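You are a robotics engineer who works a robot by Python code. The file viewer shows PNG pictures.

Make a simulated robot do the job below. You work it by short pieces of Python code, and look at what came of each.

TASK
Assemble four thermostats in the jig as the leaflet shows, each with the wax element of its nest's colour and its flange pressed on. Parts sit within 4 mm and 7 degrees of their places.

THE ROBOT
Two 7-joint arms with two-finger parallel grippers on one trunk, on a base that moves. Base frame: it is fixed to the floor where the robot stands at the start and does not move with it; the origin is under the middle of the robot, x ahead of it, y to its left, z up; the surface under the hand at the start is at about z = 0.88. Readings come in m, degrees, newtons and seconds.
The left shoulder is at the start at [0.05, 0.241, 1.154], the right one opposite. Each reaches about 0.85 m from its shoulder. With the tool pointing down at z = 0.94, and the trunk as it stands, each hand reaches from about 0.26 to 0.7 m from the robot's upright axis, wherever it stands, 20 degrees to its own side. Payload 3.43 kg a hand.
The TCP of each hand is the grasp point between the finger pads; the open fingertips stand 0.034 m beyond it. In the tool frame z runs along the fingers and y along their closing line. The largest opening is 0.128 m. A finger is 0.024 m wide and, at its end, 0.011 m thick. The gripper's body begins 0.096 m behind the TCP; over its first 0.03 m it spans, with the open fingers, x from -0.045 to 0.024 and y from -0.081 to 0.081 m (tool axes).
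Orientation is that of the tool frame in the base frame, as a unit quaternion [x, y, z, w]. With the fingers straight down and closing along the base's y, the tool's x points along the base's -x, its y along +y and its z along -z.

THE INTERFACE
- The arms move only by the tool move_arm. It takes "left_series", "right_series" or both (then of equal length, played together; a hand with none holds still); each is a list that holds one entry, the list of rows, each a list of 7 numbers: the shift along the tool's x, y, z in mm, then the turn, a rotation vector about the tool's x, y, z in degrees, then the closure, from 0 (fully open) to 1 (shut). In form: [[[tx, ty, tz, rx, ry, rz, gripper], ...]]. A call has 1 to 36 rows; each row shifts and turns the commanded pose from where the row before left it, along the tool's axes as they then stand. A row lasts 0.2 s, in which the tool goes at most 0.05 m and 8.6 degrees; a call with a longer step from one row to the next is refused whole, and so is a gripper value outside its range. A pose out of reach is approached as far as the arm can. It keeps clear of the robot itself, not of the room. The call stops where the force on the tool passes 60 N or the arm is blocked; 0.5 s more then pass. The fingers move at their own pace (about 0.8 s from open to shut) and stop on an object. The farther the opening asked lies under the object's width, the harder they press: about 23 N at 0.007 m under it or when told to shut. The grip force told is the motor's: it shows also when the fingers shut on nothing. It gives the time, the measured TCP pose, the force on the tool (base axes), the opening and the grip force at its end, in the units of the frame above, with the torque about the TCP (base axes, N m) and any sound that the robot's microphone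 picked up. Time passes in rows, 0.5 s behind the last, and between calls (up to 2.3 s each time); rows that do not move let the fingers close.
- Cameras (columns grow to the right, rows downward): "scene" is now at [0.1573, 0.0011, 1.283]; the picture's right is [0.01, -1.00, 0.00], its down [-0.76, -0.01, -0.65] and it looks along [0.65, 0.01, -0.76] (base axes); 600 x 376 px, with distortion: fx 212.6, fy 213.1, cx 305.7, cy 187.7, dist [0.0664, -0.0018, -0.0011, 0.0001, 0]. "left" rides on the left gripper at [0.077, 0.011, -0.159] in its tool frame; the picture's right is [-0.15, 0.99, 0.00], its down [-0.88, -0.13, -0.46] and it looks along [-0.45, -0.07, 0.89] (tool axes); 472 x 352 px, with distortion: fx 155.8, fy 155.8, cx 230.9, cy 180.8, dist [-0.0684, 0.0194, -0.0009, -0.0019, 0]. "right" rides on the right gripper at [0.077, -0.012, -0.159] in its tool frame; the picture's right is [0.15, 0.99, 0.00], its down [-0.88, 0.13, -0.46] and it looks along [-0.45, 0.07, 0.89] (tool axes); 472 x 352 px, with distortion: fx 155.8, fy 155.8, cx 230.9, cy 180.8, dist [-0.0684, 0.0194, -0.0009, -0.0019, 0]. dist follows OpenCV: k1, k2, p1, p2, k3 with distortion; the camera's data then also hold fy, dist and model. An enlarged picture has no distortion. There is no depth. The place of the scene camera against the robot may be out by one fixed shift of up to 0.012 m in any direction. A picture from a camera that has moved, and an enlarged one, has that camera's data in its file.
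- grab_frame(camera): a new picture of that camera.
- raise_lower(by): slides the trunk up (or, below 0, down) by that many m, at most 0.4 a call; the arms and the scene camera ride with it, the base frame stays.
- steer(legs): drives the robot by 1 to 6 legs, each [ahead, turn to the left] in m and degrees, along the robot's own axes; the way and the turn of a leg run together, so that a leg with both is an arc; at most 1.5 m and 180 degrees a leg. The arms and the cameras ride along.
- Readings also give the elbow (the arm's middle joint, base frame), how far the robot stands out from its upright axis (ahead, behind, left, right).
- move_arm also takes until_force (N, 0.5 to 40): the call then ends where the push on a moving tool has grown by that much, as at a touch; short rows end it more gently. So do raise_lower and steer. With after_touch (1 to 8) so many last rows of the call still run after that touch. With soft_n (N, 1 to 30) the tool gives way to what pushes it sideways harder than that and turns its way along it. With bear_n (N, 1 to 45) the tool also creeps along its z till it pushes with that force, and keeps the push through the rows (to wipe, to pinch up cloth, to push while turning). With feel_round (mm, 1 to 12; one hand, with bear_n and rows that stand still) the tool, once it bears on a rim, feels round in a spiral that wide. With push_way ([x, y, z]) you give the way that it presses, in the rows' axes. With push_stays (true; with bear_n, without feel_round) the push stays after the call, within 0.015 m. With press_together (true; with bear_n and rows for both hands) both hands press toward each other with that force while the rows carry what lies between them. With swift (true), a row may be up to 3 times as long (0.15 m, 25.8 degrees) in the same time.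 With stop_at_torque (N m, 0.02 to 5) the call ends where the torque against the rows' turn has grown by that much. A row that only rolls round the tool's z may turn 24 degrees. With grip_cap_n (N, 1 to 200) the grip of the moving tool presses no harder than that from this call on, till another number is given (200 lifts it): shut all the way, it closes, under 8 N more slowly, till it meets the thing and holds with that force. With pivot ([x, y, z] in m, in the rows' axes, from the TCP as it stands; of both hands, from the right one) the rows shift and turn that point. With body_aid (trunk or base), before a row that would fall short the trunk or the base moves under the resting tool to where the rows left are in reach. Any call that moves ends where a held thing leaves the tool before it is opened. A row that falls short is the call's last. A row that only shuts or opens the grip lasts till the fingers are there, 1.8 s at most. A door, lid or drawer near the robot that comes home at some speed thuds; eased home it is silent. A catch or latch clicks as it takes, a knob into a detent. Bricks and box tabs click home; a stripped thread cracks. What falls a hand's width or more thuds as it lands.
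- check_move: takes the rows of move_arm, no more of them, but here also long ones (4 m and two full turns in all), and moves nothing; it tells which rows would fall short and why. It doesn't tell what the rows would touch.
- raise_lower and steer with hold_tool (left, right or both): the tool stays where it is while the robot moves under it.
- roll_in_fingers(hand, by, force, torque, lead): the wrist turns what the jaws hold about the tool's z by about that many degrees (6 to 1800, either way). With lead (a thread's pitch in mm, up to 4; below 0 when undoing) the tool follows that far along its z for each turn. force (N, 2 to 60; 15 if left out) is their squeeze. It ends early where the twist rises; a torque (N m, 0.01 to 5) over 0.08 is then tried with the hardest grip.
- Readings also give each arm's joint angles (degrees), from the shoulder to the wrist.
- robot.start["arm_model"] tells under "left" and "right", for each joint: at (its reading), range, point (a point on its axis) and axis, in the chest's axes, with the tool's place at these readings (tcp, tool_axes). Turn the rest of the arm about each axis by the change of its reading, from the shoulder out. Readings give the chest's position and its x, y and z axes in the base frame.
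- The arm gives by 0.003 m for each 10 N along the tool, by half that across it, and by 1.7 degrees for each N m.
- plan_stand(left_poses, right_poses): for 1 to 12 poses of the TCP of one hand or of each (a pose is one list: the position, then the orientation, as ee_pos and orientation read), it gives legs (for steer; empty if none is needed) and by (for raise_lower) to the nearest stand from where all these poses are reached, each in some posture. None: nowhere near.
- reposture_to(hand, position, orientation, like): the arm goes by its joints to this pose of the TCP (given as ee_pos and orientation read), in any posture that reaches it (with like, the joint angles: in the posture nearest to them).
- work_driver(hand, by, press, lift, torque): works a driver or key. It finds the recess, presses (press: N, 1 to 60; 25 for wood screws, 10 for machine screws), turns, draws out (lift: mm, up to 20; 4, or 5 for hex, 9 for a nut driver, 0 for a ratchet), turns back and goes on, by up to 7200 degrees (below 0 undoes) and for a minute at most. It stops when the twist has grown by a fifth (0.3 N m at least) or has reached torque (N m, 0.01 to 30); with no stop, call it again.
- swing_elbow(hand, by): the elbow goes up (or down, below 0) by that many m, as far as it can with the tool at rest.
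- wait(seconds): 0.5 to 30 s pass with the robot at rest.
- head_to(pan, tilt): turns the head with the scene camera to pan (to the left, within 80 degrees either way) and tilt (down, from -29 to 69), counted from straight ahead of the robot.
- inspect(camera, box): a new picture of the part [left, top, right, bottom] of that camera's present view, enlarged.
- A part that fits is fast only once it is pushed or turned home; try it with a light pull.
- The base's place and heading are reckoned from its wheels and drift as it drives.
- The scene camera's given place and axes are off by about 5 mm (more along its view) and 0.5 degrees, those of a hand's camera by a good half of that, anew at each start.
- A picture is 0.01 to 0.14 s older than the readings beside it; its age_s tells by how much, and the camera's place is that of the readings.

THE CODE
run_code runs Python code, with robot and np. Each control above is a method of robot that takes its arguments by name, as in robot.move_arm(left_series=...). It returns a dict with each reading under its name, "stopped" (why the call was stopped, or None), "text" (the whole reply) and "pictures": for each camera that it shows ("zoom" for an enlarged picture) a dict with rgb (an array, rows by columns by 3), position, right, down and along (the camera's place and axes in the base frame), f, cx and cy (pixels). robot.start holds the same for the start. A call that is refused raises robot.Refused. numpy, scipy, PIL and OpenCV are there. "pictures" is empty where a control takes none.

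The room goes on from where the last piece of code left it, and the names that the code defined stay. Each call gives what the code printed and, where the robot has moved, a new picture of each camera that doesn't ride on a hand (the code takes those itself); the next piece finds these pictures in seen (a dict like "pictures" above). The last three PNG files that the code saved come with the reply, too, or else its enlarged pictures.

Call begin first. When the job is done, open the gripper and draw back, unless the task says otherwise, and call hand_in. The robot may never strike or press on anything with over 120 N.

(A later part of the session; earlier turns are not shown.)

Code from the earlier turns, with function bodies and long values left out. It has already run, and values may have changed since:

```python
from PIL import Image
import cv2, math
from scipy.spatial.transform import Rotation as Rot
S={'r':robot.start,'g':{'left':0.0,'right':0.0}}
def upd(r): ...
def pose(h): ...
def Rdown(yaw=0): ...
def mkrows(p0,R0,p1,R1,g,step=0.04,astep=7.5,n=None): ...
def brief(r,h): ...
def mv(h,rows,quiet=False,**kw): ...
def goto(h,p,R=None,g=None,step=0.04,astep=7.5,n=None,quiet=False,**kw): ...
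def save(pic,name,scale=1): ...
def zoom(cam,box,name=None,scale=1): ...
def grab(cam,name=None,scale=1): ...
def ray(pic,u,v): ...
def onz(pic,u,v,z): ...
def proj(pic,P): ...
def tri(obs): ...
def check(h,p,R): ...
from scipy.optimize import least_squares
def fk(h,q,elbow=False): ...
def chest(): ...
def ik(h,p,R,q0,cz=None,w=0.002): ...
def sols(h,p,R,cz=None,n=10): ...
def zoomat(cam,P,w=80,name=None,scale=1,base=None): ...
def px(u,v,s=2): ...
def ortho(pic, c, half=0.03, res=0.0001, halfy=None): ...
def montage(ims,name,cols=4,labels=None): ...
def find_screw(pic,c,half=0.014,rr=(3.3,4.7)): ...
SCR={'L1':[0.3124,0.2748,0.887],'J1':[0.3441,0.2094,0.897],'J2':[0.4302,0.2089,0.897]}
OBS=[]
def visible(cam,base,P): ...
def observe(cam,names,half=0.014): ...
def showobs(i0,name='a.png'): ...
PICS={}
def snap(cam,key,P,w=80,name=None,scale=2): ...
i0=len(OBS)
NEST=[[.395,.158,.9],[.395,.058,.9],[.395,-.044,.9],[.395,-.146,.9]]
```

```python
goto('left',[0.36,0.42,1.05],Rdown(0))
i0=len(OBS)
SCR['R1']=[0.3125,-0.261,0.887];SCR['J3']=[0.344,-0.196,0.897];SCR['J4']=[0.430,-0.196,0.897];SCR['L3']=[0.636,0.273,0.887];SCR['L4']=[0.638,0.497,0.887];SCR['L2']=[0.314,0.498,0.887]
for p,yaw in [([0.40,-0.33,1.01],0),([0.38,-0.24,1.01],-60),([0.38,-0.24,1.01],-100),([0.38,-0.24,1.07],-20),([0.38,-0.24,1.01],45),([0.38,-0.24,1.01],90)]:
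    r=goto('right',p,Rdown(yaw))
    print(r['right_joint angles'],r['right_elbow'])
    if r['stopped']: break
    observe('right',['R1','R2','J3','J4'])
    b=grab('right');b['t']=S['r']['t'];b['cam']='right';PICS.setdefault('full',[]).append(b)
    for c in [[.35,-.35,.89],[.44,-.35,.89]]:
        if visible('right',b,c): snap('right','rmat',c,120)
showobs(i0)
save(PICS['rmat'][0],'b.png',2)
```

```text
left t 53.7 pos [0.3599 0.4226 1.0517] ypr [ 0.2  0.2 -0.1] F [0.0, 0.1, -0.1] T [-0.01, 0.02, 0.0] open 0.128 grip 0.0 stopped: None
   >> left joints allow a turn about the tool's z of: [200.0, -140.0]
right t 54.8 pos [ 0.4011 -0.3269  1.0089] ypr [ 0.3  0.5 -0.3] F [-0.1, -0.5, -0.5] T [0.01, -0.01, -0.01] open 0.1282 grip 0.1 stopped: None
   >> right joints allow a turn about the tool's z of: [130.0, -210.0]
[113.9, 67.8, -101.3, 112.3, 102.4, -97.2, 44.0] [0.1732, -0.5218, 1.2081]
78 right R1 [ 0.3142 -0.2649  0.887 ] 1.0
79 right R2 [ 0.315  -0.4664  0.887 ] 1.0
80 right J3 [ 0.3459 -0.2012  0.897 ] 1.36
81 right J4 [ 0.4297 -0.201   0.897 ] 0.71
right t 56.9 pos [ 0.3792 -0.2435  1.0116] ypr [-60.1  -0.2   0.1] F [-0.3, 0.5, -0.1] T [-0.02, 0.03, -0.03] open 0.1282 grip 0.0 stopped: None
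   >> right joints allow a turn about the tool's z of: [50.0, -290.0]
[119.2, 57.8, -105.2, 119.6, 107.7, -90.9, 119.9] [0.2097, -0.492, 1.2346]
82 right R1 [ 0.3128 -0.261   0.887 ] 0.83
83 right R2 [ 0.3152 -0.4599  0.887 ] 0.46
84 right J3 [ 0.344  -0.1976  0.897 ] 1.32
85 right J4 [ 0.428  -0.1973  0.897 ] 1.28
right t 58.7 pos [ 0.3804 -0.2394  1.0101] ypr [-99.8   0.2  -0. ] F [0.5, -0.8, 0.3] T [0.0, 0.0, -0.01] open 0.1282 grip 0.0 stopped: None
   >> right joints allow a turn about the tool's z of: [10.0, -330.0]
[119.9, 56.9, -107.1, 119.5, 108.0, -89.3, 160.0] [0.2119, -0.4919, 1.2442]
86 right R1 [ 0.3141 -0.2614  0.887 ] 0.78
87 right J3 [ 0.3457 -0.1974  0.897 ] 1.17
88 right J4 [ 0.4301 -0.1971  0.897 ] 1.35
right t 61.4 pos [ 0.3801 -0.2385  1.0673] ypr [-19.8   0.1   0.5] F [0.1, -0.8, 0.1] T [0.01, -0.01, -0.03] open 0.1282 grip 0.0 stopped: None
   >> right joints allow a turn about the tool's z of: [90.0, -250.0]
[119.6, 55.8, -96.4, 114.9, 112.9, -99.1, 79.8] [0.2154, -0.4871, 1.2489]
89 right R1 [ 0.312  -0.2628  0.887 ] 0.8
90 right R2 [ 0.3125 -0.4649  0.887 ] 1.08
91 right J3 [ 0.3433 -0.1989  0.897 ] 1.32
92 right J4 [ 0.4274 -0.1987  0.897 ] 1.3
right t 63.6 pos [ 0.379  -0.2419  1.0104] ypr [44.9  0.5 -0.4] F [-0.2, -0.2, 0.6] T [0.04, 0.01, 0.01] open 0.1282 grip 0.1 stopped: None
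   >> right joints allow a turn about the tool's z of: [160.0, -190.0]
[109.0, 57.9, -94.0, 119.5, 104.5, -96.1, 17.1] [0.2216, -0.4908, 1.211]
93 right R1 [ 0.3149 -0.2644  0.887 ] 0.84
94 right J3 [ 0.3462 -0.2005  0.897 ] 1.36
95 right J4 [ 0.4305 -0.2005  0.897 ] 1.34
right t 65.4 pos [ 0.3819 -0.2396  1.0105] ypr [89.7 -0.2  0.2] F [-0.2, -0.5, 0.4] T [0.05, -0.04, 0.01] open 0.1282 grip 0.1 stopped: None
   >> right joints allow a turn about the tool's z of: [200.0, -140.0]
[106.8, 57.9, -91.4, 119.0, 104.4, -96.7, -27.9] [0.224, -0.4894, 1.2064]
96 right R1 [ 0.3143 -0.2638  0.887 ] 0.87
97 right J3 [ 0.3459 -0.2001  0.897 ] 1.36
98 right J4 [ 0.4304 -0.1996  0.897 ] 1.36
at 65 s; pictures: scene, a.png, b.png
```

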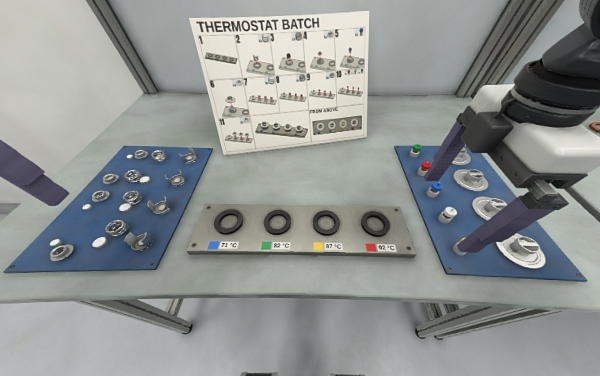

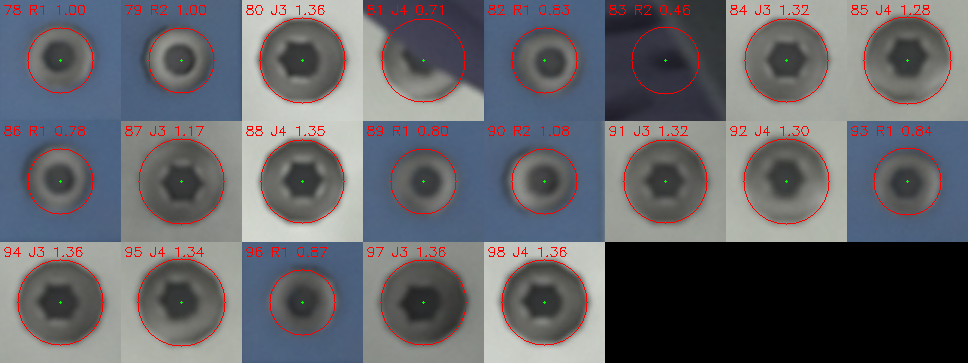

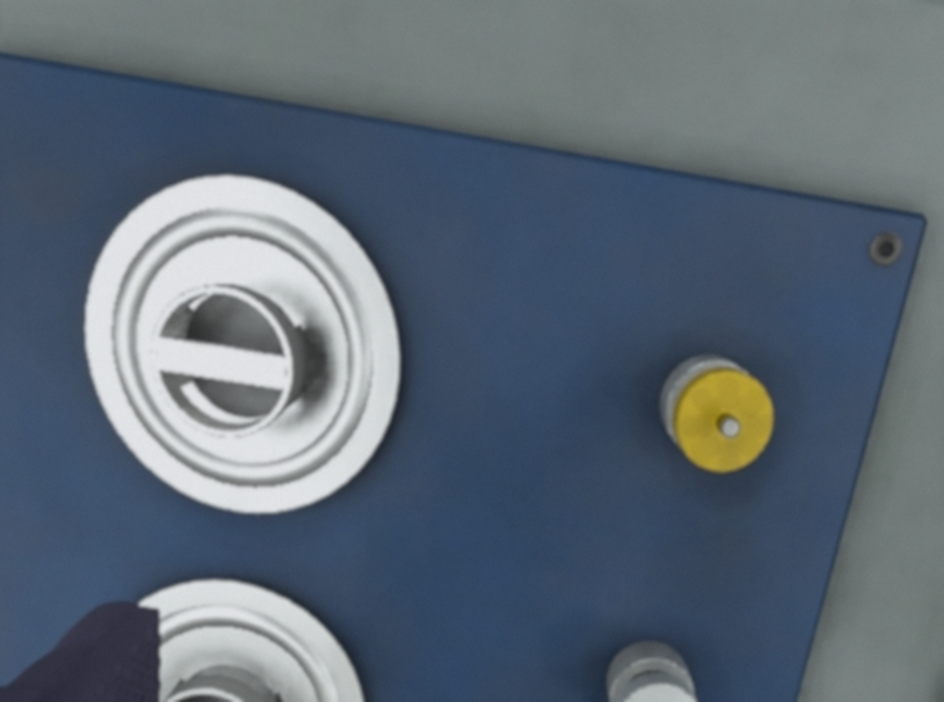

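```python
OBS[81]['bad']=True
i0=len(OBS)
SCR['R2']=[0.3135,-0.465,0.887];SCR['R3']=[0.655,-0.263,0.887];SCR['R4']=[0.655,-0.465,0.887]
for p,yaw in [([0.46,-0.36,1.01],90),([0.54,-0.36,1.01],90),([0.58,-0.36,1.01],0),([0.50,-0.36,1.01],0),([0.40,-0.10,1.01],0),([0.40,0.03,1.01],0),([0.39,0.16,1.01],0),([0.39,0.16,1.01],90)]:
    r=goto('right',p,Rdown(yaw))
    print(r['right_joint angles'],r['right_elbow'])
    if r['stopped']: break
    observe('right',['R1','R2','R3','R4','J1','J2','J3','J4','L1'])
    b=grab('right');b['t']=S['r']['t'];b['cam']='right';PICS.setdefault('full',[]).append(b)
    if p[1]<-0.3:
        for c in [[.35,-.35,.89],[.44,-.35,.89],[.53,-.35,.89],[.61,-.35,.89]]:
            if visible('right',b,c): snap('right','rmat',c,120)
showobs(i0)
```

```text
right t 66.7 pos [ 0.4592 -0.3606  1.0085] ypr [90.3 -0.3  0.2] F [-0.1, 0.9, 0.9] T [0.02, 0.01, 0.02] open 0.1282 grip 0.0 stopped: None
   >> right joints allow a turn about the tool's z of: [230.0, -110.0]
[105.1, 62.9, -93.2, 96.1, 98.2, -99.5, -56.7] [0.2048, -0.5095, 1.193]
99 right R1 [ 0.3087 -0.2534  0.887 ] 0.29
100 right R2 [ 0.3178 -0.467   0.887 ] 1.01
101 right R3 [ 0.6554 -0.2654  0.887 ] 1.16
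102 right R4 [ 0.6571 -0.4663  0.887 ] 1.19
right t 67.7 pos [ 0.5414 -0.3588  1.0115] ypr [90.   0.2 -0.5] F [-0.3, -0.7, 0.3] T [-0.03, -0.05, -0.01] open 0.1282 grip 0.1 stopped: None
   >> right joints allow a turn about the tool's z of: [240.0, -100.0]
[102.7, 49.5, -93.2, 74.1, 96.0, -98.2, -65.1] [0.2626, -0.465, 1.2039]
103 right R1 [ 0.3218 -0.2688  0.887 ] 0.3
104 right R2 [ 0.3191 -0.4682  0.887 ] 0.96
105 right R3 [ 0.6641 -0.2549  0.887 ] 0.31
106 right R4 [ 0.6582 -0.4679  0.887 ] 1.1
right t 70.7 pos [ 0.5771 -0.3595  1.0103] ypr [-0.3 -0.1 -0.2] F [0.0, 0.0, -0.5] T [-0.04, -0.06, -0.01] open 0.1282 grip 0.1 stopped: None
   >> right joints allow a turn about the tool's z of: [150.0, -190.0]
[103.2, 42.0, -96.7, 60.4, 97.2, -96.7, 18.7] [0.2879, -0.4362, 1.2087]
107 right R3 [ 0.6545 -0.2655  0.887 ] 1.14
108 right R4 [ 0.6546 -0.4653  0.887 ] 0.67
109 right J4 [ 0.4333 -0.2006  0.897 ] 1.35
right t 71.5 pos [ 0.5012 -0.3614  1.0109] ypr [-0.1  0.   0.3] F [-0.1, 0.5, -0.7] T [0.0, 0.0, 0.05] open 0.1282 grip 0.1 stopped: None
   >> right joints allow a turn about the tool's z of: [140.0, -200.0]
[106.5, 56.3, -97.2, 85.0, 98.8, -97.3, 28.7] [0.2337, -0.4876, 1.2063]
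110 right R1 [ 0.3136 -0.2656  0.887 ] 1.09
111 right R4 [ 0.6507 -0.4649  0.887 ] 1.1
112 right J3 [ 0.3455 -0.2021  0.897 ] 1.32
113 right J4 [ 0.4298 -0.2025  0.897 ] 1.35
right t 73.5 pos [ 0.396  -0.1005  1.0084] ypr [-0.   0.2 -0.2] F [-0.5, -0.5, -0.3] T [0.02, 0.02, 0.0] open 0.1282 grip 0.0 stopped: None
   >> right joints allow a turn about the tool's z of: [100.0, -250.0]
[108.6, 32.0, -94.6, 109.4, 106.8, -90.0, 76.8] [0.3097, -0.3868, 1.2385]
114 right R1 [ 0.313  -0.2611  0.887 ] 1.06
115 right J1 [0.3434 0.2014 0.897 ] 1.11
116 right J2 [0.4273 0.2002 0.897 ] 1.24
117 right J3 [ 0.3443 -0.1969  0.897 ] 1.34
118 right J4 [ 0.439  -0.1892  0.897 ] 0.4
119 right L1 [0.3118 0.2655 0.887 ] 1.17
right t 74.7 pos [0.4009 0.0306 1.0101] ypr [-0.   0.3 -0.2] F [-0.4, -0.2, -0.5] T [0.0, 0.0, -0.01] open 0.1282 grip 0.1 stopped: None
   >> right joints allow a turn about the tool's z of: [120.0, -250.0]
[107.6, 7.8, -93.2, 91.2, 107.7, -89.1, 82.7] [0.3456, -0.2614, 1.2457]
120 right R1 [ 0.3131 -0.2601  0.887 ] 1.12
121 right J1 [0.3438 0.2023 0.897 ] 1.33
122 right J2 [0.4276 0.202  0.897 ] 1.35
123 right J3 [ 0.3445 -0.1954  0.897 ] 1.31
124 right J4 [ 0.4286 -0.1949  0.897 ] 1.34
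125 right L1 [0.3122 0.2667 0.887 ] 1.18
right t 75.9 pos [0.3921 0.1591 1.0116] ypr [ 0.3  0.  -0.1] F [-0.1, -0.2, 0.7] T [-0.03, -0.01, 0.02] open 0.1282 grip 0.1 stopped: None
   >> right joints allow a turn about the tool's z of: [70.0, -250.0]
[106.8, -16.4, -92.0, 65.7, 107.3, -90.6, 81.4] [0.3292, -0.135, 1.2378]
126 right J1 [0.3451 0.2067 0.897 ] 1.34
127 right J2 [0.4294 0.2067 0.897 ] 1.35
128 right J4 [ 0.4307 -0.1923  0.897 ] 1.29
129 right L1 [0.3135 0.2709 0.887 ] 1.02
right t 78.8 pos [0.3888 0.1599 1.0119] ypr [90.2 -0.7 -0.1] F [-0.8, 0.7, 0.3] T [-0.03, 0.01, 0.02] open 0.1282 grip 0.0 stopped: None
   >> right joints allow a turn about the tool's z of: [170.0, -160.0]
[103.6, -15.8, -87.4, 66.7, 102.5, -93.4, -6.9] [0.332, -0.1375, 1.2208]
130 right J1 [0.3476 0.2054 0.897 ] 1.36
131 right J2 [0.4316 0.2056 0.897 ] 1.36
132 right L1 [0.3167 0.269  0.887 ] 0.91
at 79 s; pictures: scene, a.png
```

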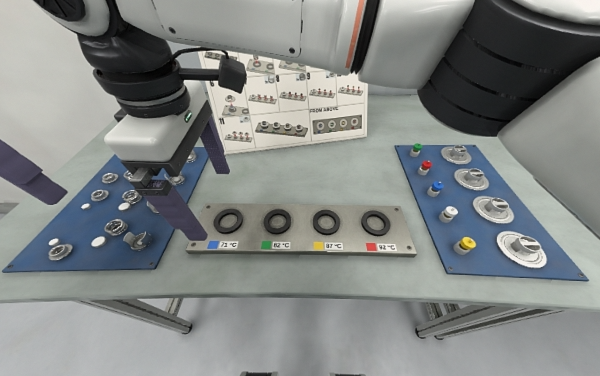

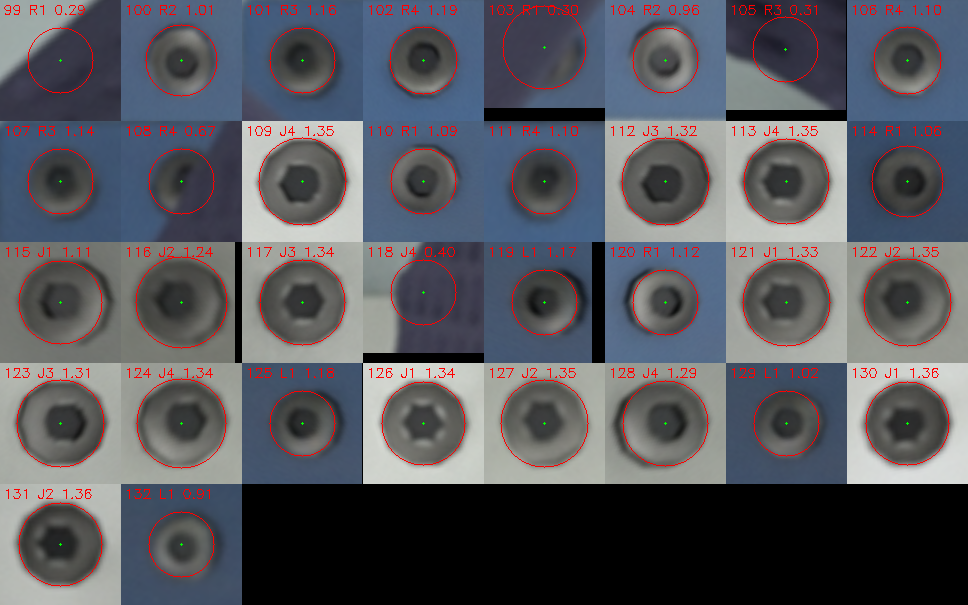

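```python
goto('right',[0.39,0.0,1.05],Rdown(45),quiet=True)
goto('right',[0.36,-0.45,1.08],Rdown(0))
i0=len(OBS)
observe('scene',list(SCR.keys()),half=0.018)
showobs(i0)
def hexrefine(o):
    im=o['im'].astype(np.float32)
    if im.shape[:2]!=(121,121): return np.zeros(2)
    g=im.mean(2).copy()
    yy,xx=np.mgrid[-60:61,-60:61];rr=np.hypot(xx,yy)
    g[rr<3]=np.median(g[(rr>4)&(rr<9)])
    c=np.zeros(2)
    for it in range(3):
        r2=np.hypot(xx-c[0],yy-c[1])
        dark=np.median(g[r2<10]);br=np.percentile(g[(r2>21)&(r2<27)&(rr<30)],35)
        w=np.clip((br-g)/(br-dark+1e-6),0,1);w=np.clip((w-0.35)/0.3,0,1)*(r2<24)*(rr<30)
        c=np.array([(w*xx).sum(),(w*yy).sum()])/w.sum()
    return c
def nrm(o):
    c=hexrefine(o);Q=o['Q']+np.array([-c[1],-c[0],0])*1e-4
    p=o['pic'];d=Q-p['position'];z=d@p['along']
    return np.array([d@p['right']/z,d@p['down']/z])
def camR(p):
    M=np.array([p['right'],p['down'],p['along']]).T
    return Rot.from_matrix(M)
VIEWS={}
for o in OBS:
    if o.get('bad') or o['s']<0.75: continue
    VIEWS.setdefault((o['cam'],o['t']),[]).append(o)
NOM={}
for h in ['left','right']:
    ts=[];Rs=[]
    for (c,t),os_ in VIEWS.items():
        if c!=h: continue
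        P,R=os_[0]['pose'];p=os_[0]['pic']
        ts.append(R.inv().apply(p['position']-P));Rs.append((R.inv()*camR(p)).as_quat())
    Rm=Rot.from_quat(Rs).mean()
    NOM[h]=(np.mean(ts,0),Rm)
    print(h,len(ts),np.mean(ts,0)*1000,np.std(ts,0)*1000,np.degrees((Rm.inv()*Rot.from_quat(Rs)).as_rotvec()).std(0));print(Rm.as_matrix().T)
```

```text
right t 83.7 pos [ 0.3606 -0.4513  1.0827] ypr [0.  0.1 0. ] F [0.3, 0.7, -0.4] T [-0.02, -0.03, -0.02] open 0.1282 grip 0.1 stopped: None
   >> right joints allow a turn about the tool's z of: [140.0, -190.0]
133 scene L1 [0.3063 0.2815 0.887 ] 1.14
134 scene J1 [0.3381 0.2158 0.897 ] 1.17
135 scene J2 [0.4241 0.2154 0.897 ] 1.24
136 scene L2 [0.3071 0.5073 0.887 ] 1.24
137 scene L3 [0.6311 0.2803 0.887 ] 1.23
138 scene L4 [0.6327 0.5058 0.887 ] 1.1
139 scene J3 [ 0.3363 -0.1907  0.897 ] 1.27
140 scene J4 [ 0.4221 -0.1908  0.897 ] 1.26
141 scene R1 [ 0.3043 -0.2557  0.887 ] 1.18
142 scene R2 [ 0.3034 -0.4586  0.887 ] 1.26
143 scene R3 [ 0.6474 -0.2561  0.887 ] 1.22
144 scene R4 [ 0.6461 -0.4589  0.887 ] 1.17
left 25 [  77.2847   10.9152 -158.9511] [1.2539 0.8036 0.9434] [0.1186 0.0901 0.0648]
[[-0.1463  0.9892 -0.0005]
 [-0.8808 -0.1305 -0.4551]
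 [-0.4502 -0.0662  0.8904]]
right 14 [  77.4705  -12.127  -159.8609] [0.7422 1.1666 0.8309] [0.0929 0.1096 0.0933]
[[ 0.1465  0.9892 -0.0006]
 [-0.8803  0.13   -0.4563]
 [-0.4513  0.0674  0.8898]]
at 84 s; pictures: scene, a.png
```

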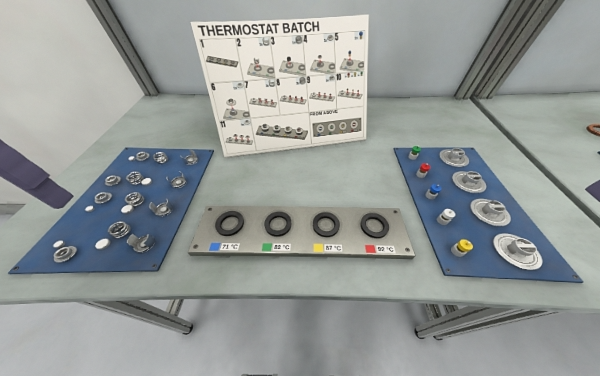

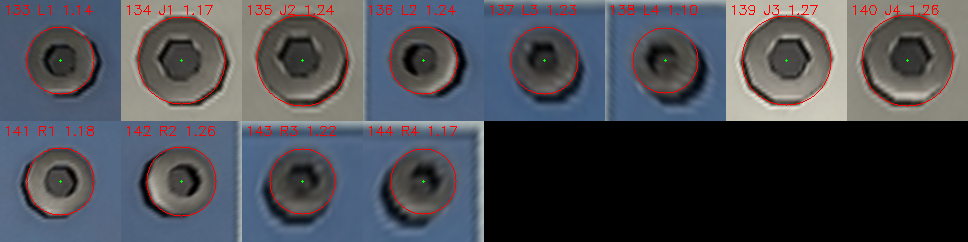

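```python
import scipy.sparse as sp
def run_ba():
    global LM,HE,VP
    VIEWS={}
    for o in OBS:
        if o.get('bad') or o['s']<0.75: continue
        if 'n' not in o: o['n']=nrm(o)
        VIEWS.setdefault((o['cam'],o['t']),[]).append(o)
    keys=list(VIEWS);names=list(SCR)
    nL=len(names);nV=len(keys)
    x0=np.zeros(3*nL+12+6*nV)
    L0=np.array([SCR[n] for n in names])
    pre=[]
    for k in keys:
        os_=VIEWS[k];p=os_[0]['pic']
        pre.append((k[0],os_[0].get('pose'),np.array(p['position']),camR(p),[names.index(o['name']) for o in os_],np.array([o['n'] for o in os_])))
    def unpack(x):
        L=L0+x[:3*nL].reshape(-1,3)*1e-3
        he={}
        for i,h in enumerate(['left','right']):
            v=x[3*nL+6*i:3*nL+6*i+6]
            he[h]=(NOM[h][0]+v[:3]*1e-3,NOM[h][1]*Rot.from_rotvec(v[3:]*1e-3))
        return L,he,x[3*nL+12:].reshape(-1,6)
    def f(x,ret=False):
        L,he,V=unpack(x);res=[x[3*nL:3*nL+12]/np.array([3,3,3,6,6,6]*2)];out={};ir=[]
        for (cam,ps,cp,cR,idx,n),v,k in zip(pre,V,keys):
            if cam=='scene':
                P=cp+v[:3]*1e-3;R=cR*Rot.from_rotvec(v[3:]*1e-3);res.append(v/10);out[k]=(P,R)
            else:
                Pt=ps[0]+v[:3]*1e-3;Rt=ps[1]*Rot.from_rotvec(v[3:]*1e-3)
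                res.append(v/np.array([.65,.65,.65,2,2,2]))
                Pn=Pt+Rt.apply(NOM[cam][0]);Rn=Rt*NOM[cam][1]
                res.append((Pn-cp)/0.7e-3);res.append((cR.inv()*Rn).as_rotvec()/1.2e-3)
                P=Pt+Rt.apply(he[cam][0]);R=Rt*he[cam][1];out[k]=(P,R,Pt,Rt)
            X=R.inv().apply(L[idx]-P)
            e=(X[:,:2]/X[:,2:]-n)*X[:,2:]/(0.15e-3*(np.linalg.norm(X,axis=1)/0.27)[:,None])
            res.append(e.ravel());ir.append(e)
        if ret: return L,he,out,ir
        return np.concatenate(res)
    s=least_squares(f,x0,loss='soft_l1',f_scale=2,max_nfev=15)
    L,HE,VP,ir=f(s.x,True)
    LM={n:L[i] for i,n in enumerate(names)}
    C=np.linalg.pinv(s.jac.T@s.jac);sd=np.sqrt(np.diag(C))
    for i,n in enumerate(names): print(n,L[i],sd[3*i:3*i+3].round(2))
    print('he',s.x[3*nL:3*nL+12].round(2),sd[3*nL:3*nL+12].round(2))
    print('img rms',np.sqrt(np.mean(np.concatenate(ir)**2)),'cost',2*s.cost,len(s.fun)-len(s.x))
    V=s.x[3*nL+12:].reshape(-1,6)
    for k,v,e in zip(keys,V,ir): print(k,v.round(1),np.abs(e).max().round(1))
run_ba()
```

```text
L1 [0.3139 0.2735 0.8856] [0.17 0.16 2.25]
J1 [0.3459 0.2085 0.8955] [0.15 0.15 2.25]
J2 [0.4318 0.2085 0.8955] [0.16 0.15 2.25]
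L2 [0.314  0.4979 0.8851] [0.29 0.35 2.3 ]
L3 [0.6377 0.2735 0.8855] [0.39 0.33 2.3 ]
L4 [0.6381 0.4973 0.8855] [0.49 0.38 2.35]
J3 [ 0.3461 -0.1974  0.8951] [0.18 0.19 2.25]
J4 [ 0.4322 -0.1973  0.8951] [0.19 0.19 2.25]
R1 [ 0.3142 -0.2624  0.8853] [0.21 0.21 2.26]
R2 [ 0.3145 -0.467   0.8846] [0.32 0.39 2.3 ]
R3 [ 0.6584 -0.2623  0.8846] [0.46 0.35 2.33]
R4 [ 0.6591 -0.4669  0.8841] [0.6  0.43 2.41]
he [ 0.27 -0.97  1.75 -2.86  4.   -6.21  1.73  0.2  -2.35 -8.71  1.01  1.94] [0.35 0.28 2.24 1.18 0.82 0.72 0.45 0.35 2.24 1.43 0.86 0.73]
img rms 0.4215278415156561 cost 328.95080090354213 466
('left', 14.3) [-1.2  0.2  0.4 -1.5 -0.4 -0.7] 0.5
('left', 16.0) [-0.9 -0.5 -0.2  1.3 -0.9 -0.5] 0.5
('left', 17.5) [-0.5 -1.1  0.3 -0.1  1.3 -2.2] 1.5
('left', 18.4) [ 0.3 -1.  -0.1 -0.7 -0.2  0.5] 1.0
('left', 23.2) [-0.4  0.1  0.1  0.6 -1.8  1.1] 0.5
('left', 25.2) [ 0.3  0.1 -0.6 -0.4  0.1  0.6] 0.5
('left', 26.8) [ 1.2 -0.6  0.9  1.4 -0.1 -0.1] 1.8
('left', 30.7) [-0.5 -0.1  0.6 -0.9  0.2 -0.9] 0.4
('left', 31.0) [-0.5 -0.2  0.6 -2.7  1.8 -0.5] 0.3
('left', 31.7) [ 0.1 -0.1 -0.1 -1.4  2.5  0.5] 0.4
('left', 32.3) [ 0.  -0.2  0.1 -1.1 -1.1 -0.5] 0.2
('left', 33.0) [ 1.6  0.   0.5 -1.5  2.   0.5] 0.3
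('left', 33.5) [ 0.1  0.9 -0.9 -1.8  1.4 -0.6] 0.6
('left', 34.2) [-0.3  1.3 -0.6 -1.5  2.4  1. ] 0.3
('left', 34.8) [ 0.1 -0.2  0.3 -1.   1.3  0.5] 0.4
('left', 36.1) [-0.2  0.2  0.3  1.5 -4.4  1.8] 0.2
('left', 37.2) [ 0.4 -1.   0.   2.3 -1.1  1.3] 0.9
('left', 38.1) [-0.3 -0.9 -0.5  1.1 -1.7 -0.4] 0.5
('left', 41.0) [ 0.3  0.4 -0.4 -1.1 -0.3 -5.6] 1.0
('left', 42.0) [-0.1  0.3 -0.1  0.4 -0.7  3.1] 0.4
('left', 43.7) [-0.7 -0.3  0.2  0.6  2.  -0.9] 0.3
('left', 46.3) [ 0.4 -1.2 -0.   1.5  0.2  0.8] 1.0
('left', 49.2) [-0.1  1.1  0.6 -0.4 -2.2  5. ] 0.8
('left', 50.4) [-0.2  0.2 -0.9  3.1 -0.5 -1.6] 0.9
('left', 51.6) [-0.5  0.9 -0.5  1.7  0.  -1.6] 1.1
('right', 54.8) [-0.5 -1.5  0.5  1.4 -1.4 -0.4] 0.3
('right', 56.9) [ 0.4  0.2 -0.5 -2.9  0.8 -1.6] 0.6
('right', 58.7) [-0.1 -0.  -0.7 -0.2  2.   1.7] 0.8
('right', 61.4) [ 0.4 -0.9 -0.   2.8 -0.8  0.5] 0.7
('right', 63.6) [ 0.1  0.1  0.5  0.8 -0.8  1.9] 0.2
('right', 65.4) [-1.4 -0.  -0.2  0.4 -0.1 -1.3] 0.6
('right', 66.7) [-0.1  0.  -0.3  0.8  3.5 -0.4] 0.4
('right', 67.7) [-1.3  1.   0.8 -2.  -0.8  1.9] 0.5
('right', 70.7) [-0.7 -0.7  0.5  1.8  0.6 -0.5] 0.9
('right', 71.5) [ 0.1 -1.   0.3  1.4 -0.3 -0.9] 0.8
('right', 73.5) [ 0.1 -0.6 -0.2 -1.6 -1.7 -0.4] 1.0
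('right', 74.7) [-0.   0.6  0.5 -2.  -0.5 -0.5] 1.0
('right', 75.9) [-1.2  0.3 -0.  -1.3 -1.1 -1.3] 0.8
('right', 78.8) [-0.2  0.  -1.1  0.4  1.   1.2] 0.4
('scene', 83.7) [ 8.9 -5.7 -2.7  0.6  0.7 -4.1] 0.6
at 84 s; pictures: none, as the robot has not moved
```

```python
EST={}
def fingers_block(h,P,Pt,Rt,cp):
    # does the line camera->P pass through a finger or the body?
    w=S['r'][h+'_opening']/2
    a=Rt.inv().apply(cp-Pt);b=Rt.inv().apply(np.array(P)-Pt)
    for s in np.linspace(0,1,120):
        q=a+(b-a)*s
        if -0.1<q[2]<0.038 and abs(q[0])<0.016+0.005*(0.034-q[2])/0.13 and w-0.004<abs(q[1])<w+0.015+0.014*(0.034-q[2])/0.13: return True
        if -0.16<q[2]<-0.094 and -0.05<q[0]<0.027 and abs(q[1])<0.1: return True
    return False
def localize(h,verbose=True,maxn=5):
    base=grab(h);P0,R0=pose(h);cp=np.array(base['position']);cR=camR(base)
    Pc=P0+R0.apply(HE[h][0]);Rc=R0*HE[h][1]
    def setp(pic,P,R):
        M=R.as_matrix();q=dict(pic);q.update(position=P,right=M[:,0],down=M[:,1],along=M[:,2]);return q
    b2=setp(base,Pc,Rc);obs=[]
    cand=sorted(LM,key=lambda n:np.linalg.norm(LM[n]-P0))
    for n in cand:
        if len(obs)>=maxn: break
        P=LM[n]
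        if np.linalg.norm(P-Pc)>0.5: continue
        u,v=proj(b2,P)[0]
        if (P-Pc)@b2['along']<0.05 or not(15<u<457 and 15<v<240): continue
        if fingers_block(h,P,P0,R0,Pc): continue
        z=setp(zoomat(h,P,80,None,1,b2),Pc,Rc)
        Q,s,im=find_screw(z,P,0.0095)
        if s<0.75: continue
        o=dict(pic=z,Q=Q,im=im);obs.append((n,nrm(o)))
    def f(v):
        Pt=P0+v[:3]*1e-3;Rt=R0*Rot.from_rotvec(v[3:]*1e-3)
        res=[v/np.array([.65,.65,.65,2,2,2]),(Pt+Rt.apply(NOM[h][0])-cp)/0.7e-3,(cR.inv()*Rt*NOM[h][1]).as_rotvec()/1.2e-3]
        P=Pt+Rt.apply(HE[h][0]);R=Rt*HE[h][1]
        for n,m in obs:
            X=R.inv().apply(LM[n]-P);res.append((X[:2]/X[2]-m)*X[2]/(0.12e-3*np.linalg.norm(X)/0.27))
        return np.concatenate(res)
    s=least_squares(f,np.zeros(6),loss='soft_l1',f_scale=2);v=s.x
    Pt=P0+v[:3]*1e-3;Rt=R0*Rot.from_rotvec(v[3:]*1e-3)
    EST[h]=dict(t=S['r']['t'],P=Pt,R=Rt,cP=Pt+Rt.apply(HE[h][0]),cR=Rt*HE[h][1])
    EST[h]['base']=setp(base,EST[h]['cP'],EST[h]['cR'])
    if verbose: print('loc',h,Pt,'ypr',np.round((Rt*Rot.from_quat([0,1,0,0]).inv()).as_euler('ZYX',degrees=True),2),[n for n,_ in obs],'corr',v.round(1),'maxres',np.abs(s.fun[12:]).max().round(1) if obs else None)
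    return Pt,Rt
def setp(pic,P,R):
    M=R.as_matrix();q=dict(pic);q.update(position=P,right=M[:,0],down=M[:,1],along=M[:,2]);return q
def best(h):
    if h in EST and EST[h]['t']==S['r']['t']: return EST[h]['P'].copy(),EST[h]['R']
    return pose(h)
def goto(h,p,R=None,g=None,step=0.04,astep=7.5,n=None,quiet=False,**kw):
    p0,R0=best(h)
    if R is None: R=R0
    if g is None: g=S['g'][h]
    rows=mkrows(p0,R0,p,R,g,step,astep,n)
    r=None
    for i in range(0,len(rows),36):
        r=mv(h,rows[i:i+36],quiet=quiet,**kw)
        if r['stopped']: break
    return r
def look(h,P,w=80,name=None,scale=2,key=None):
    if h not in EST or EST[h]['t']!=S['r']['t']: localize(h)
    e=EST[h];z=setp(zoomat(h,P,w,name,scale,e['base']),e['cP'],e['cR']);z['t']=e['t'];z['cam']=h
    if key: PICS.setdefault(key,[]).append(z)
    return z
# correct stored pictures by the adjusted poses
for k,v in PICS.items():
    for i,p in enumerate(v):
        if (p['cam'],p['t']) in VP:
            a=VP[(p['cam'],p['t'])];v[i]=setp(p,a[0],a[1]);v[i]['ok']=True
r=goto('left',[0.425,0.107,0.97],Rdown(0),g=0.0,quiet=True)
r=goto('left',[0.425,0.107,0.97],Rdown(0),g=1.0,n=5)
localize('left')
look('left',best('left')[0]+[0,0,-0.03],80,'a.png');
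```

```text
left t 87.5 pos [0.427  0.1053 0.9695] ypr [-0.1 -0.1 -0.3] F [-0.8, 0.4, 0.8] T [-0.01, 0.01, 0.0] open 0.0 grip 17.8 stopped: None
   >> left joints allow a turn about the tool's z of: [240.0, -120.0]
loc left [0.4266 0.1054 0.969 ] ypr [-0.2  -0.12 -0.26] ['J2', 'J1', 'L1', 'J4', 'J3'] corr [-0.4  0.1 -0.5 -1.5 -0.1  1.6] maxres 1.1
at 88 s; pictures: scene, a.png
```

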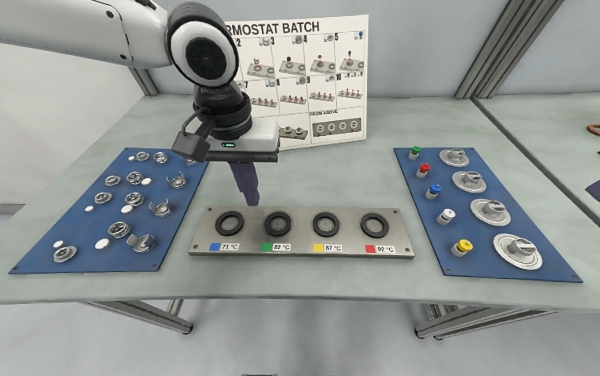

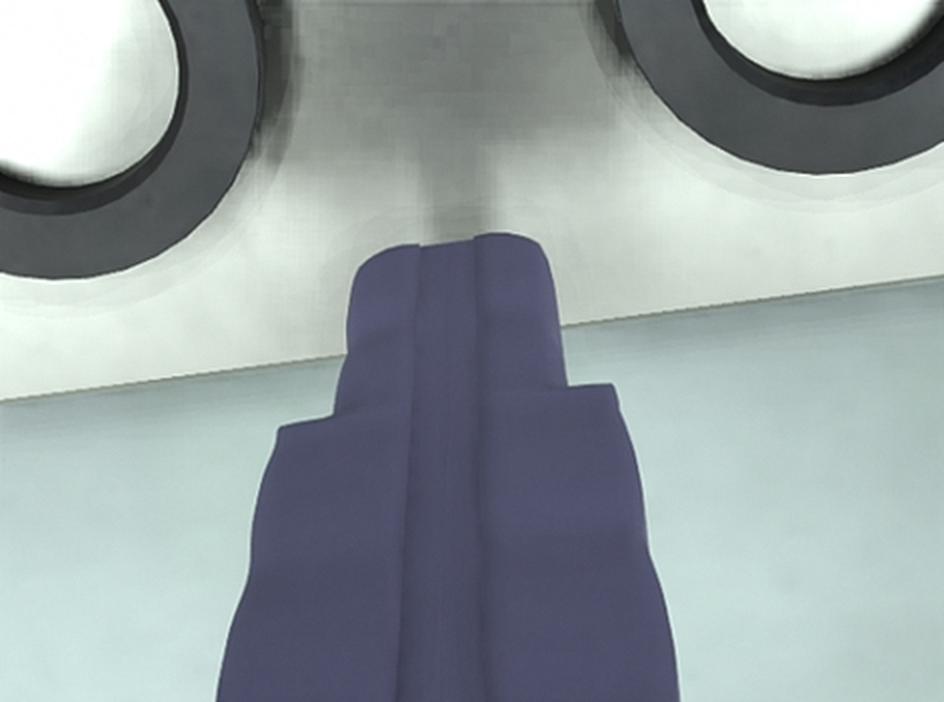

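```python
goto('left',[0.424,0.107,0.938],Rdown(0),until_force=3)
r=mv('left',[[0,0,1,0,0,0,1]]*16,until_force=3)
r=upd(robot.wait(seconds=1));brief(r,'left')
localize('left')
look('left',best('left')[0]+[0,0,-0.03],80,'a.png');
```

```text
left t 89.2 pos [0.4249 0.1065 0.9374] ypr [-0.1 -0.1  0.2] F [-0.1, -0.8, -0.6] T [0.0, -0.01, 0.02] open 0.0 grip 18.4 stopped: None
   >> left joints allow a turn about the tool's z of: [240.0, -120.0]
left t 92.0 pos [0.4231 0.1081 0.9304] ypr [-0.1 -0.1  0.2] F [0.6, 0.2, 0.4] T [-0.01, 0.0, 0.01] open 0.0 grip 17.8 stopped: stopped in row 11 (left hand): the force on the tool changed by as much as was asked; the commanded pose now lies on the row's line, as far along as the tool got
   >> left joints allow a turn about the tool's z of: [240.0, -120.0] | stopped in row 11 (left hand): the force on the tool changed by as much as was asked; the commanded pose now lies on the row's line, as far along as the tool got
left t 93.0 pos [0.4231 0.1081 0.9304] ypr [-0.1 -0.1  0.2] F [0.7, -0.2, -0.4] T [-0.01, -0.01, -0.03] open 0.0 grip 17.6 stopped: None
loc left [0.4242 0.1068 0.9298] ypr [-0.22 -0.16  0.26] ['J2', 'J1', 'L1', 'J4'] corr [ 1.1 -1.3 -0.6 -0.5 -0.8  1.8] maxres 1.0
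at 93 s; pictures: scene, a.png
```

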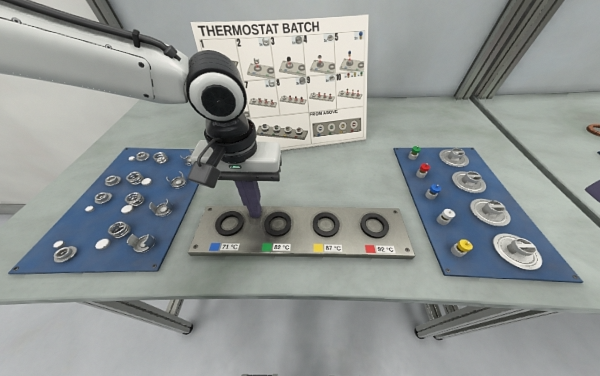

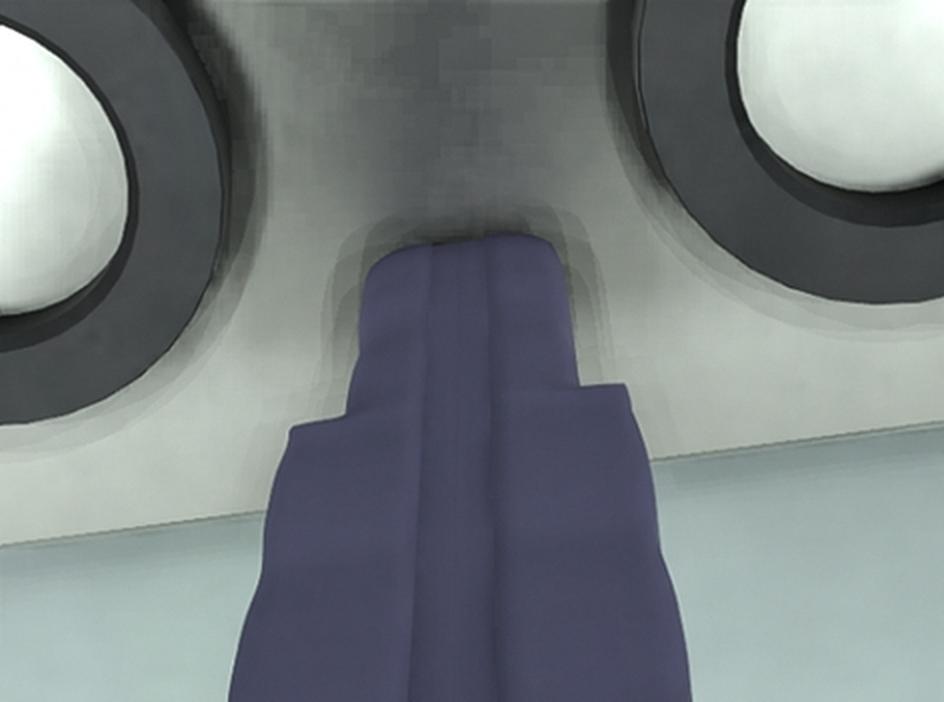

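```python
for k in range(4):
    r=mv('left',[[0,0,0.5,0,0,0,1]]+[[0,0,0,0,0,0,1]]*4,quiet=True)
    P,R=localize('left',False);print(P,r['left_force'],[l for l in r['text'].split('\n') if 'mean' in l])
    if r['left_force'][2]>5: break
z=look('left',best('left')[0]+[0,0,-0.03],80,'a.png');
for k in range(3):
    r=mv('left',[[0,0,-0.5,0,0,0,1]]+[[0,0,0,0,0,0,1]]*4,quiet=True)
    P,R=localize('left',False);print(P,r['left_force'],[l for l in r['text'].split('\n') if 'mean' in l])
goto('left',[0.424,0.107,0.98],Rdown(0))
```

```text
[0.4242 0.1068 0.9298] [0.0, -0.8, 0.7] ['left_mean force: [0.14, 0.04, 0.04]', 'right_mean force: [-0.07, 0.04, 0.22]']
[0.4242 0.1068 0.9298] [-0.5, 0.4, 2.1] ['left_mean force: [-0.07, 0.43, 2.39]', 'right_mean force: [0.0, -0.18, -0.04]']
[0.4242 0.1068 0.9298] [0.7, 0.0, 2.6] ['left_mean force: [-0.02, 0.34, 2.28]', 'right_mean force: [-0.14, -0.19, 0.0]']
[0.4242 0.1068 0.9298] [-0.1, 2.1, 4.4] ['left_mean force: [-0.21, 0.64, 4.91]', 'right_mean force: [0.39, 0.01, -0.27]']
[0.4242 0.1068 0.9298] [-0.5, 0.6, 4.9] ['left_mean force: [-0.02, 0.75, 4.97]', 'right_mean force: [-0.1, 0.0, -0.15]']
[0.4242 0.1068 0.9298] [-0.6, 0.1, 2.4] ['left_mean force: [-0.12, 0.18, 2.35]', 'right_mean force: [-0.05, -0.09, -0.04]']
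[0.4242 0.1068 0.9298] [1.1, -0.1, 2.4] ['left_mean force: [0.09, 0.36, 2.55]', 'right_mean force: [0.07, -0.01, -0.14]']
left t 101.5 pos [0.4227 0.1075 0.9797] ypr [ 0.2 -0.1  0.2] F [0.3, 0.3, 0.0] T [0.0, 0.03, 0.02] open 0.0 grip 17.6 stopped: None
   >> left joints allow a turn about the tool's z of: [240.0, -120.0]
at 101 s; pictures: scene, a.png
```

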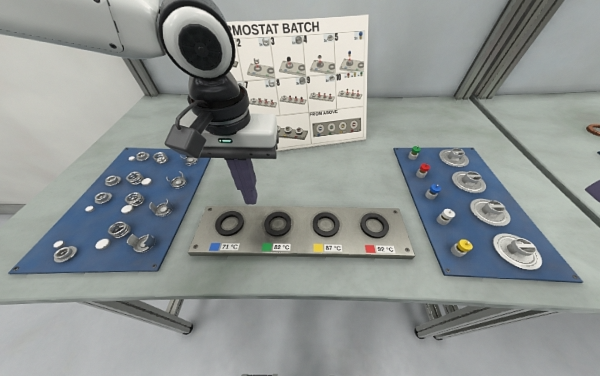

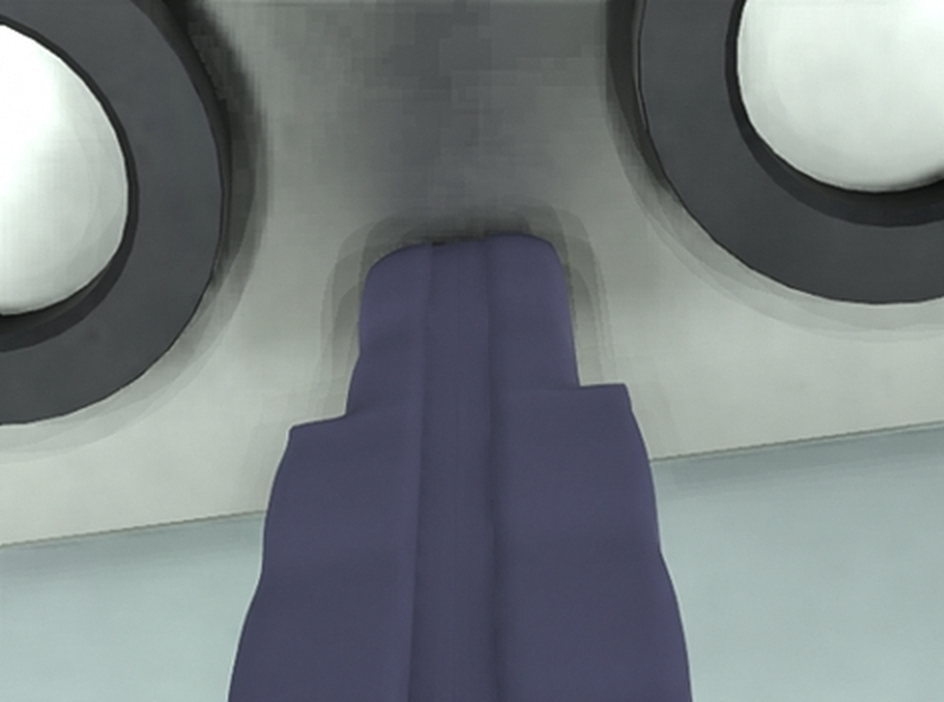

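```python
TIP=0.0353
from scipy.ndimage import map_coordinates
def circ(c,r,n=120,a0=0,a1=360):
    a=np.radians(np.linspace(a0,a1,n));return np.stack([c[0]+r*np.cos(a),c[1]+r*np.sin(a),np.full(n,c[2])],1)
def overlay(pic,curves,scale=2,crop=None):
    im=np.array(Image.fromarray(pic['rgb']).resize((pic['rgb'].shape[1]*scale,pic['rgb'].shape[0]*scale),Image.BICUBIC))
    cols=[(255,0,0),(0,255,0),(255,0,255),(255,160,0),(0,255,255),(255,255,0)]
    for k,C in enumerate(curves):
        uv=(proj(pic,C)+.5)*scale-.5
        for u,v in uv:
            if 0<=u<im.shape[1] and 0<=v<im.shape[0]: cv2.circle(im,(int(round(u*8)),int(round(v*8))),6,cols[k%6],-1,cv2.LINE_AA,3)
    if crop is not None:
        u,v=((proj(pic,crop[0])[0]+.5)*scale-.5).astype(int);s=crop[1]
        im=np.pad(im,((s,s),(s,s),(0,0)))
        u=np.clip(u,0,im.shape[1]-2*s);v=np.clip(v,0,im.shape[0]-2*s)
        im=im[v:v+2*s,u:u+2*s]
    return im
for k in ['n1','n2','n3','n4']: print(k,[(p['t'],p.get('ok'),p['position'].round(3)) for p in PICS[k]])
ims=[]
for k,c in zip(['n1','n2','n3','n4'],[[.396,.1575,.903],[.396,.056,.903],[.396,-.045,.903],[.396,-.1465,.903]]):
    for p in PICS[k]:
        if p.get('ok'): ims.append(ortho(p,c,0.036,0.0002)[0])
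montage(ims,'a.png',4)
```

```text
n1 [(43.7, True, array([0.396, 0.235, 1.147])), (51.6, True, array([0.312, 0.131, 1.146]))]
n2 [(43.7, True, array([0.396, 0.235, 1.147])), (45.0, None, array([0.401, 0.08 , 1.147])), (50.4, True, array([0.342, 0.012, 1.179])), (51.6, True, array([0.312, 0.131, 1.146]))]
n3 [(45.0, None, array([0.401, 0.08 , 1.147])), (46.3, True, array([ 0.4  , -0.069,  1.148])), (49.2, True, array([ 0.312, -0.136,  1.146])), (50.4, True, array([0.342, 0.012, 1.179]))]
n4 [(46.3, True, array([ 0.4  , -0.069,  1.148])), (49.2, True, array([ 0.312, -0.136,  1.146]))]
at 101 s; pictures: a.png
```

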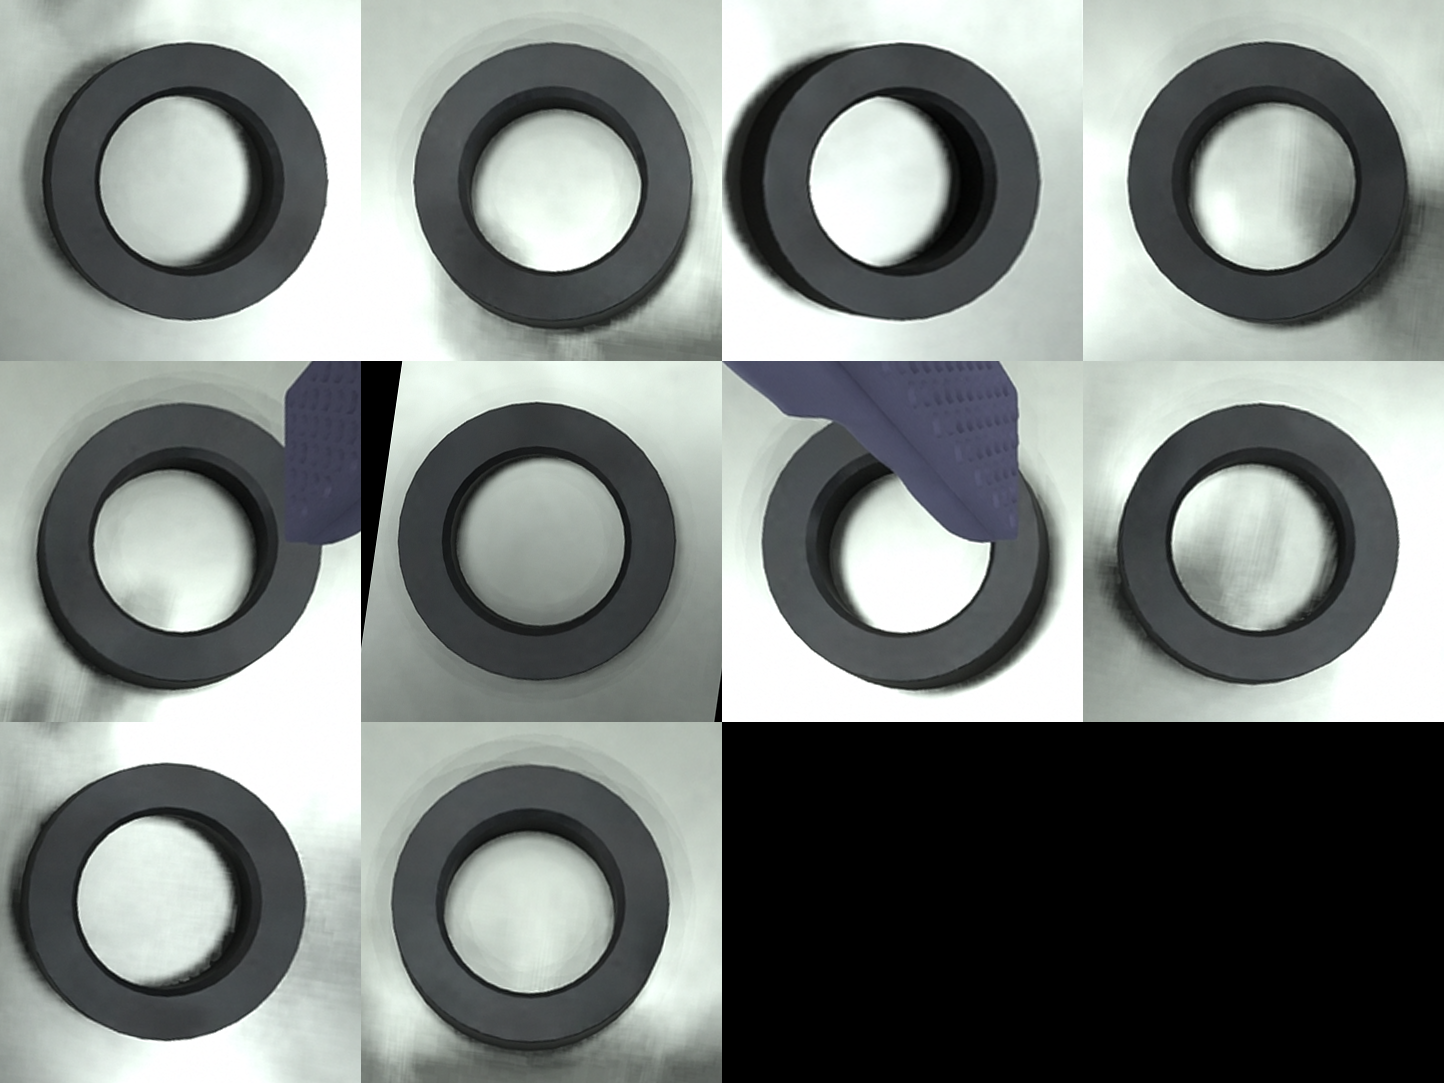

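```python
from scipy.optimize import minimize
def prep(pic,sig):
    key='_g%.1f'%sig
    if key not in pic:
        im=pic['rgb'].astype(np.float32)
        g=cv2.GaussianBlur(im,(0,0),sig)
        pic[key]=(cv2.Sobel(g,cv2.CV_32F,1,0)/8*sig,cv2.Sobel(g,cv2.CV_32F,0,1)/8*sig)
    return pic[key]
def fproj(pic,P):
    P=P-pic['position'];z=P@pic['along']
    return np.stack([P@pic['right']/z*pic['f']+pic['cx'],P@pic['down']/z*pic['f']+pic['cy']],1)
def edgescore(pic,C,sig,cap=15):
    gx,gy=prep(pic,sig);uv=fproj(pic,C)
    t=np.gradient(uv,axis=0);t/=np.linalg.norm(t,axis=1)[:,None]+1e-9
    m=uv.astype(np.float32)[None]
    a=cv2.remap(gx,m[...,0],m[...,1],cv2.INTER_LINEAR)[0];b=cv2.remap(gy,m[...,0],m[...,1],cv2.INTER_LINEAR)[0]
    d=np.sqrt(((a*t[:,1:2]-b*t[:,0:1])**2).mean(1))
    return np.sum(np.log1p(d/cap*2))/len(C)
def fit(pics,model,x0,free,sigs=(3,1.5,0.8),scale=0.001,cap=15):
    x=np.array(x0,float);free=list(free);sc=np.ones(len(x))*scale if np.isscalar(scale) else np.array(scale)
    for sig in sigs:
        def f(v):
            y=x.copy();y[free]+=v*sc[free]
            return -sum(edgescore(p,C,sig,cap) for p in pics for C in model(y,p))
        n=len(free);sim=np.vstack([np.zeros(n),np.eye(n)*sig/3])
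        s=minimize(f,np.zeros(n),method='Nelder-Mead',options=dict(initial_simplex=sim,xatol=0.02,fatol=1e-4,maxfev=600))
        x[free]+=s.x*sc[free]
    return x,-s.fun
def far_arc(c,r,p,half=90,n=60):
    a=np.degrees(np.arctan2(c[1]-p['position'][1],c[0]-p['position'][0]));return circ(c,r,n,a-half,a+half)
def near_arc(c,r,p,half=90,n=60):
    a=np.degrees(np.arctan2(c[1]-p['position'][1],c[0]-p['position'][0]))+180;return circ(c,r,n,a-half,a+half)
for k,y in zip(['n1','n2','n3','n4'],[.1555,.0555,-.0445,-.1445]):
    pics=[p for p in PICS[k] if p.get('ok')]
    x,s=fit(pics,lambda x,p:[far_arc(x[:3],x[3],p,100),near_arc([x[0],x[1],x[4]],x[3],p,70)],[.396,y,.903,.0278,.8945],range(5));print(k,x,s)
    x2,s=fit(pics,lambda x,p:[near_arc(x[:3],x[3],p,70),far_arc([x[0],x[1],.8945],x[3],p,70)],[x[0],x[1],.9015,.0172],[2,3]);print('  inner',x2,s)
print([(i,p['t'],p.get('ok'),p['position'].round(3)) for i,p in enumerate(PICS['mat'])])
def inview(p,c,m=30):
    u,v=fproj(p,np.array([c]))[0];return m<u<p['rgb'].shape[1]-m and m<v<p['rgb'].shape[0]-m
ims=[ortho(p,[.476,.385,.8847],0.18,0.0004,0.12)[0] for p in PICS['full'][1:2]]
montage(ims,'a.png',1)
```

```text
n1 [0.3959 0.1553 0.902  0.0279 0.8941] 5.603074195807227
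  inner [0.3959 0.1553 0.9005 0.0176] 5.567121826149543
n2 [0.396  0.0554 0.9021 0.028  0.8894] 8.151234985257073
  inner [0.396  0.0554 0.9007 0.0175] 8.485646822845677
n3 [ 0.396  -0.0443  0.902   0.028   0.8947] 7.8856535027524135
  inner [ 0.396  -0.0443  0.9002  0.0174] 7.41437401136441
n4 [ 0.3962 -0.1443  0.9014  0.028   0.8939] 5.84051355533015
  inner [ 0.3962 -0.1443  0.8993  0.0175] 5.625793123998741
[(0, 36.1, True, array([0.342, 0.4  , 1.149])), (1, 36.1, True, array([0.342, 0.4  , 1.149])), (2, 36.1, True, array([0.342, 0.4  , 1.149])), (3, 37.2, True, array([0.423, 0.399, 1.148])), (4, 37.2, True, array([0.423, 0.399, 1.148])), (5, 37.2, True, array([0.423, 0.399, 1.148])), (6, 37.2, True, array([0.423, 0.399, 1.148])), (7, 38.1, True, array([0.482, 0.4  , 1.145])), (8, 38.1, True, array([0.482, 0.4  , 1.145])), (9, 38.1, True, array([0.482, 0.4  , 1.145])), (10, 41.0, True, array([0.529, 0.466, 1.147])), (11, 41.0, True, array([0.529, 0.466, 1.147])), (12, 41.0, True, array([0.529, 0.466, 1.147])), (13, 41.0, True, array([0.529, 0.466, 1.147])), (14, 42.0, True, array([0.431, 0.469, 1.147])), (15, 42.0, True, array([0.431, 0.469, 1.147])), (16, 42.0, True, array([0.431, 0.469, 1.147])), (17, 42.0, True, array([0.431, 0.469, 1.147]))]
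at 101 s; pictures: a.png
```

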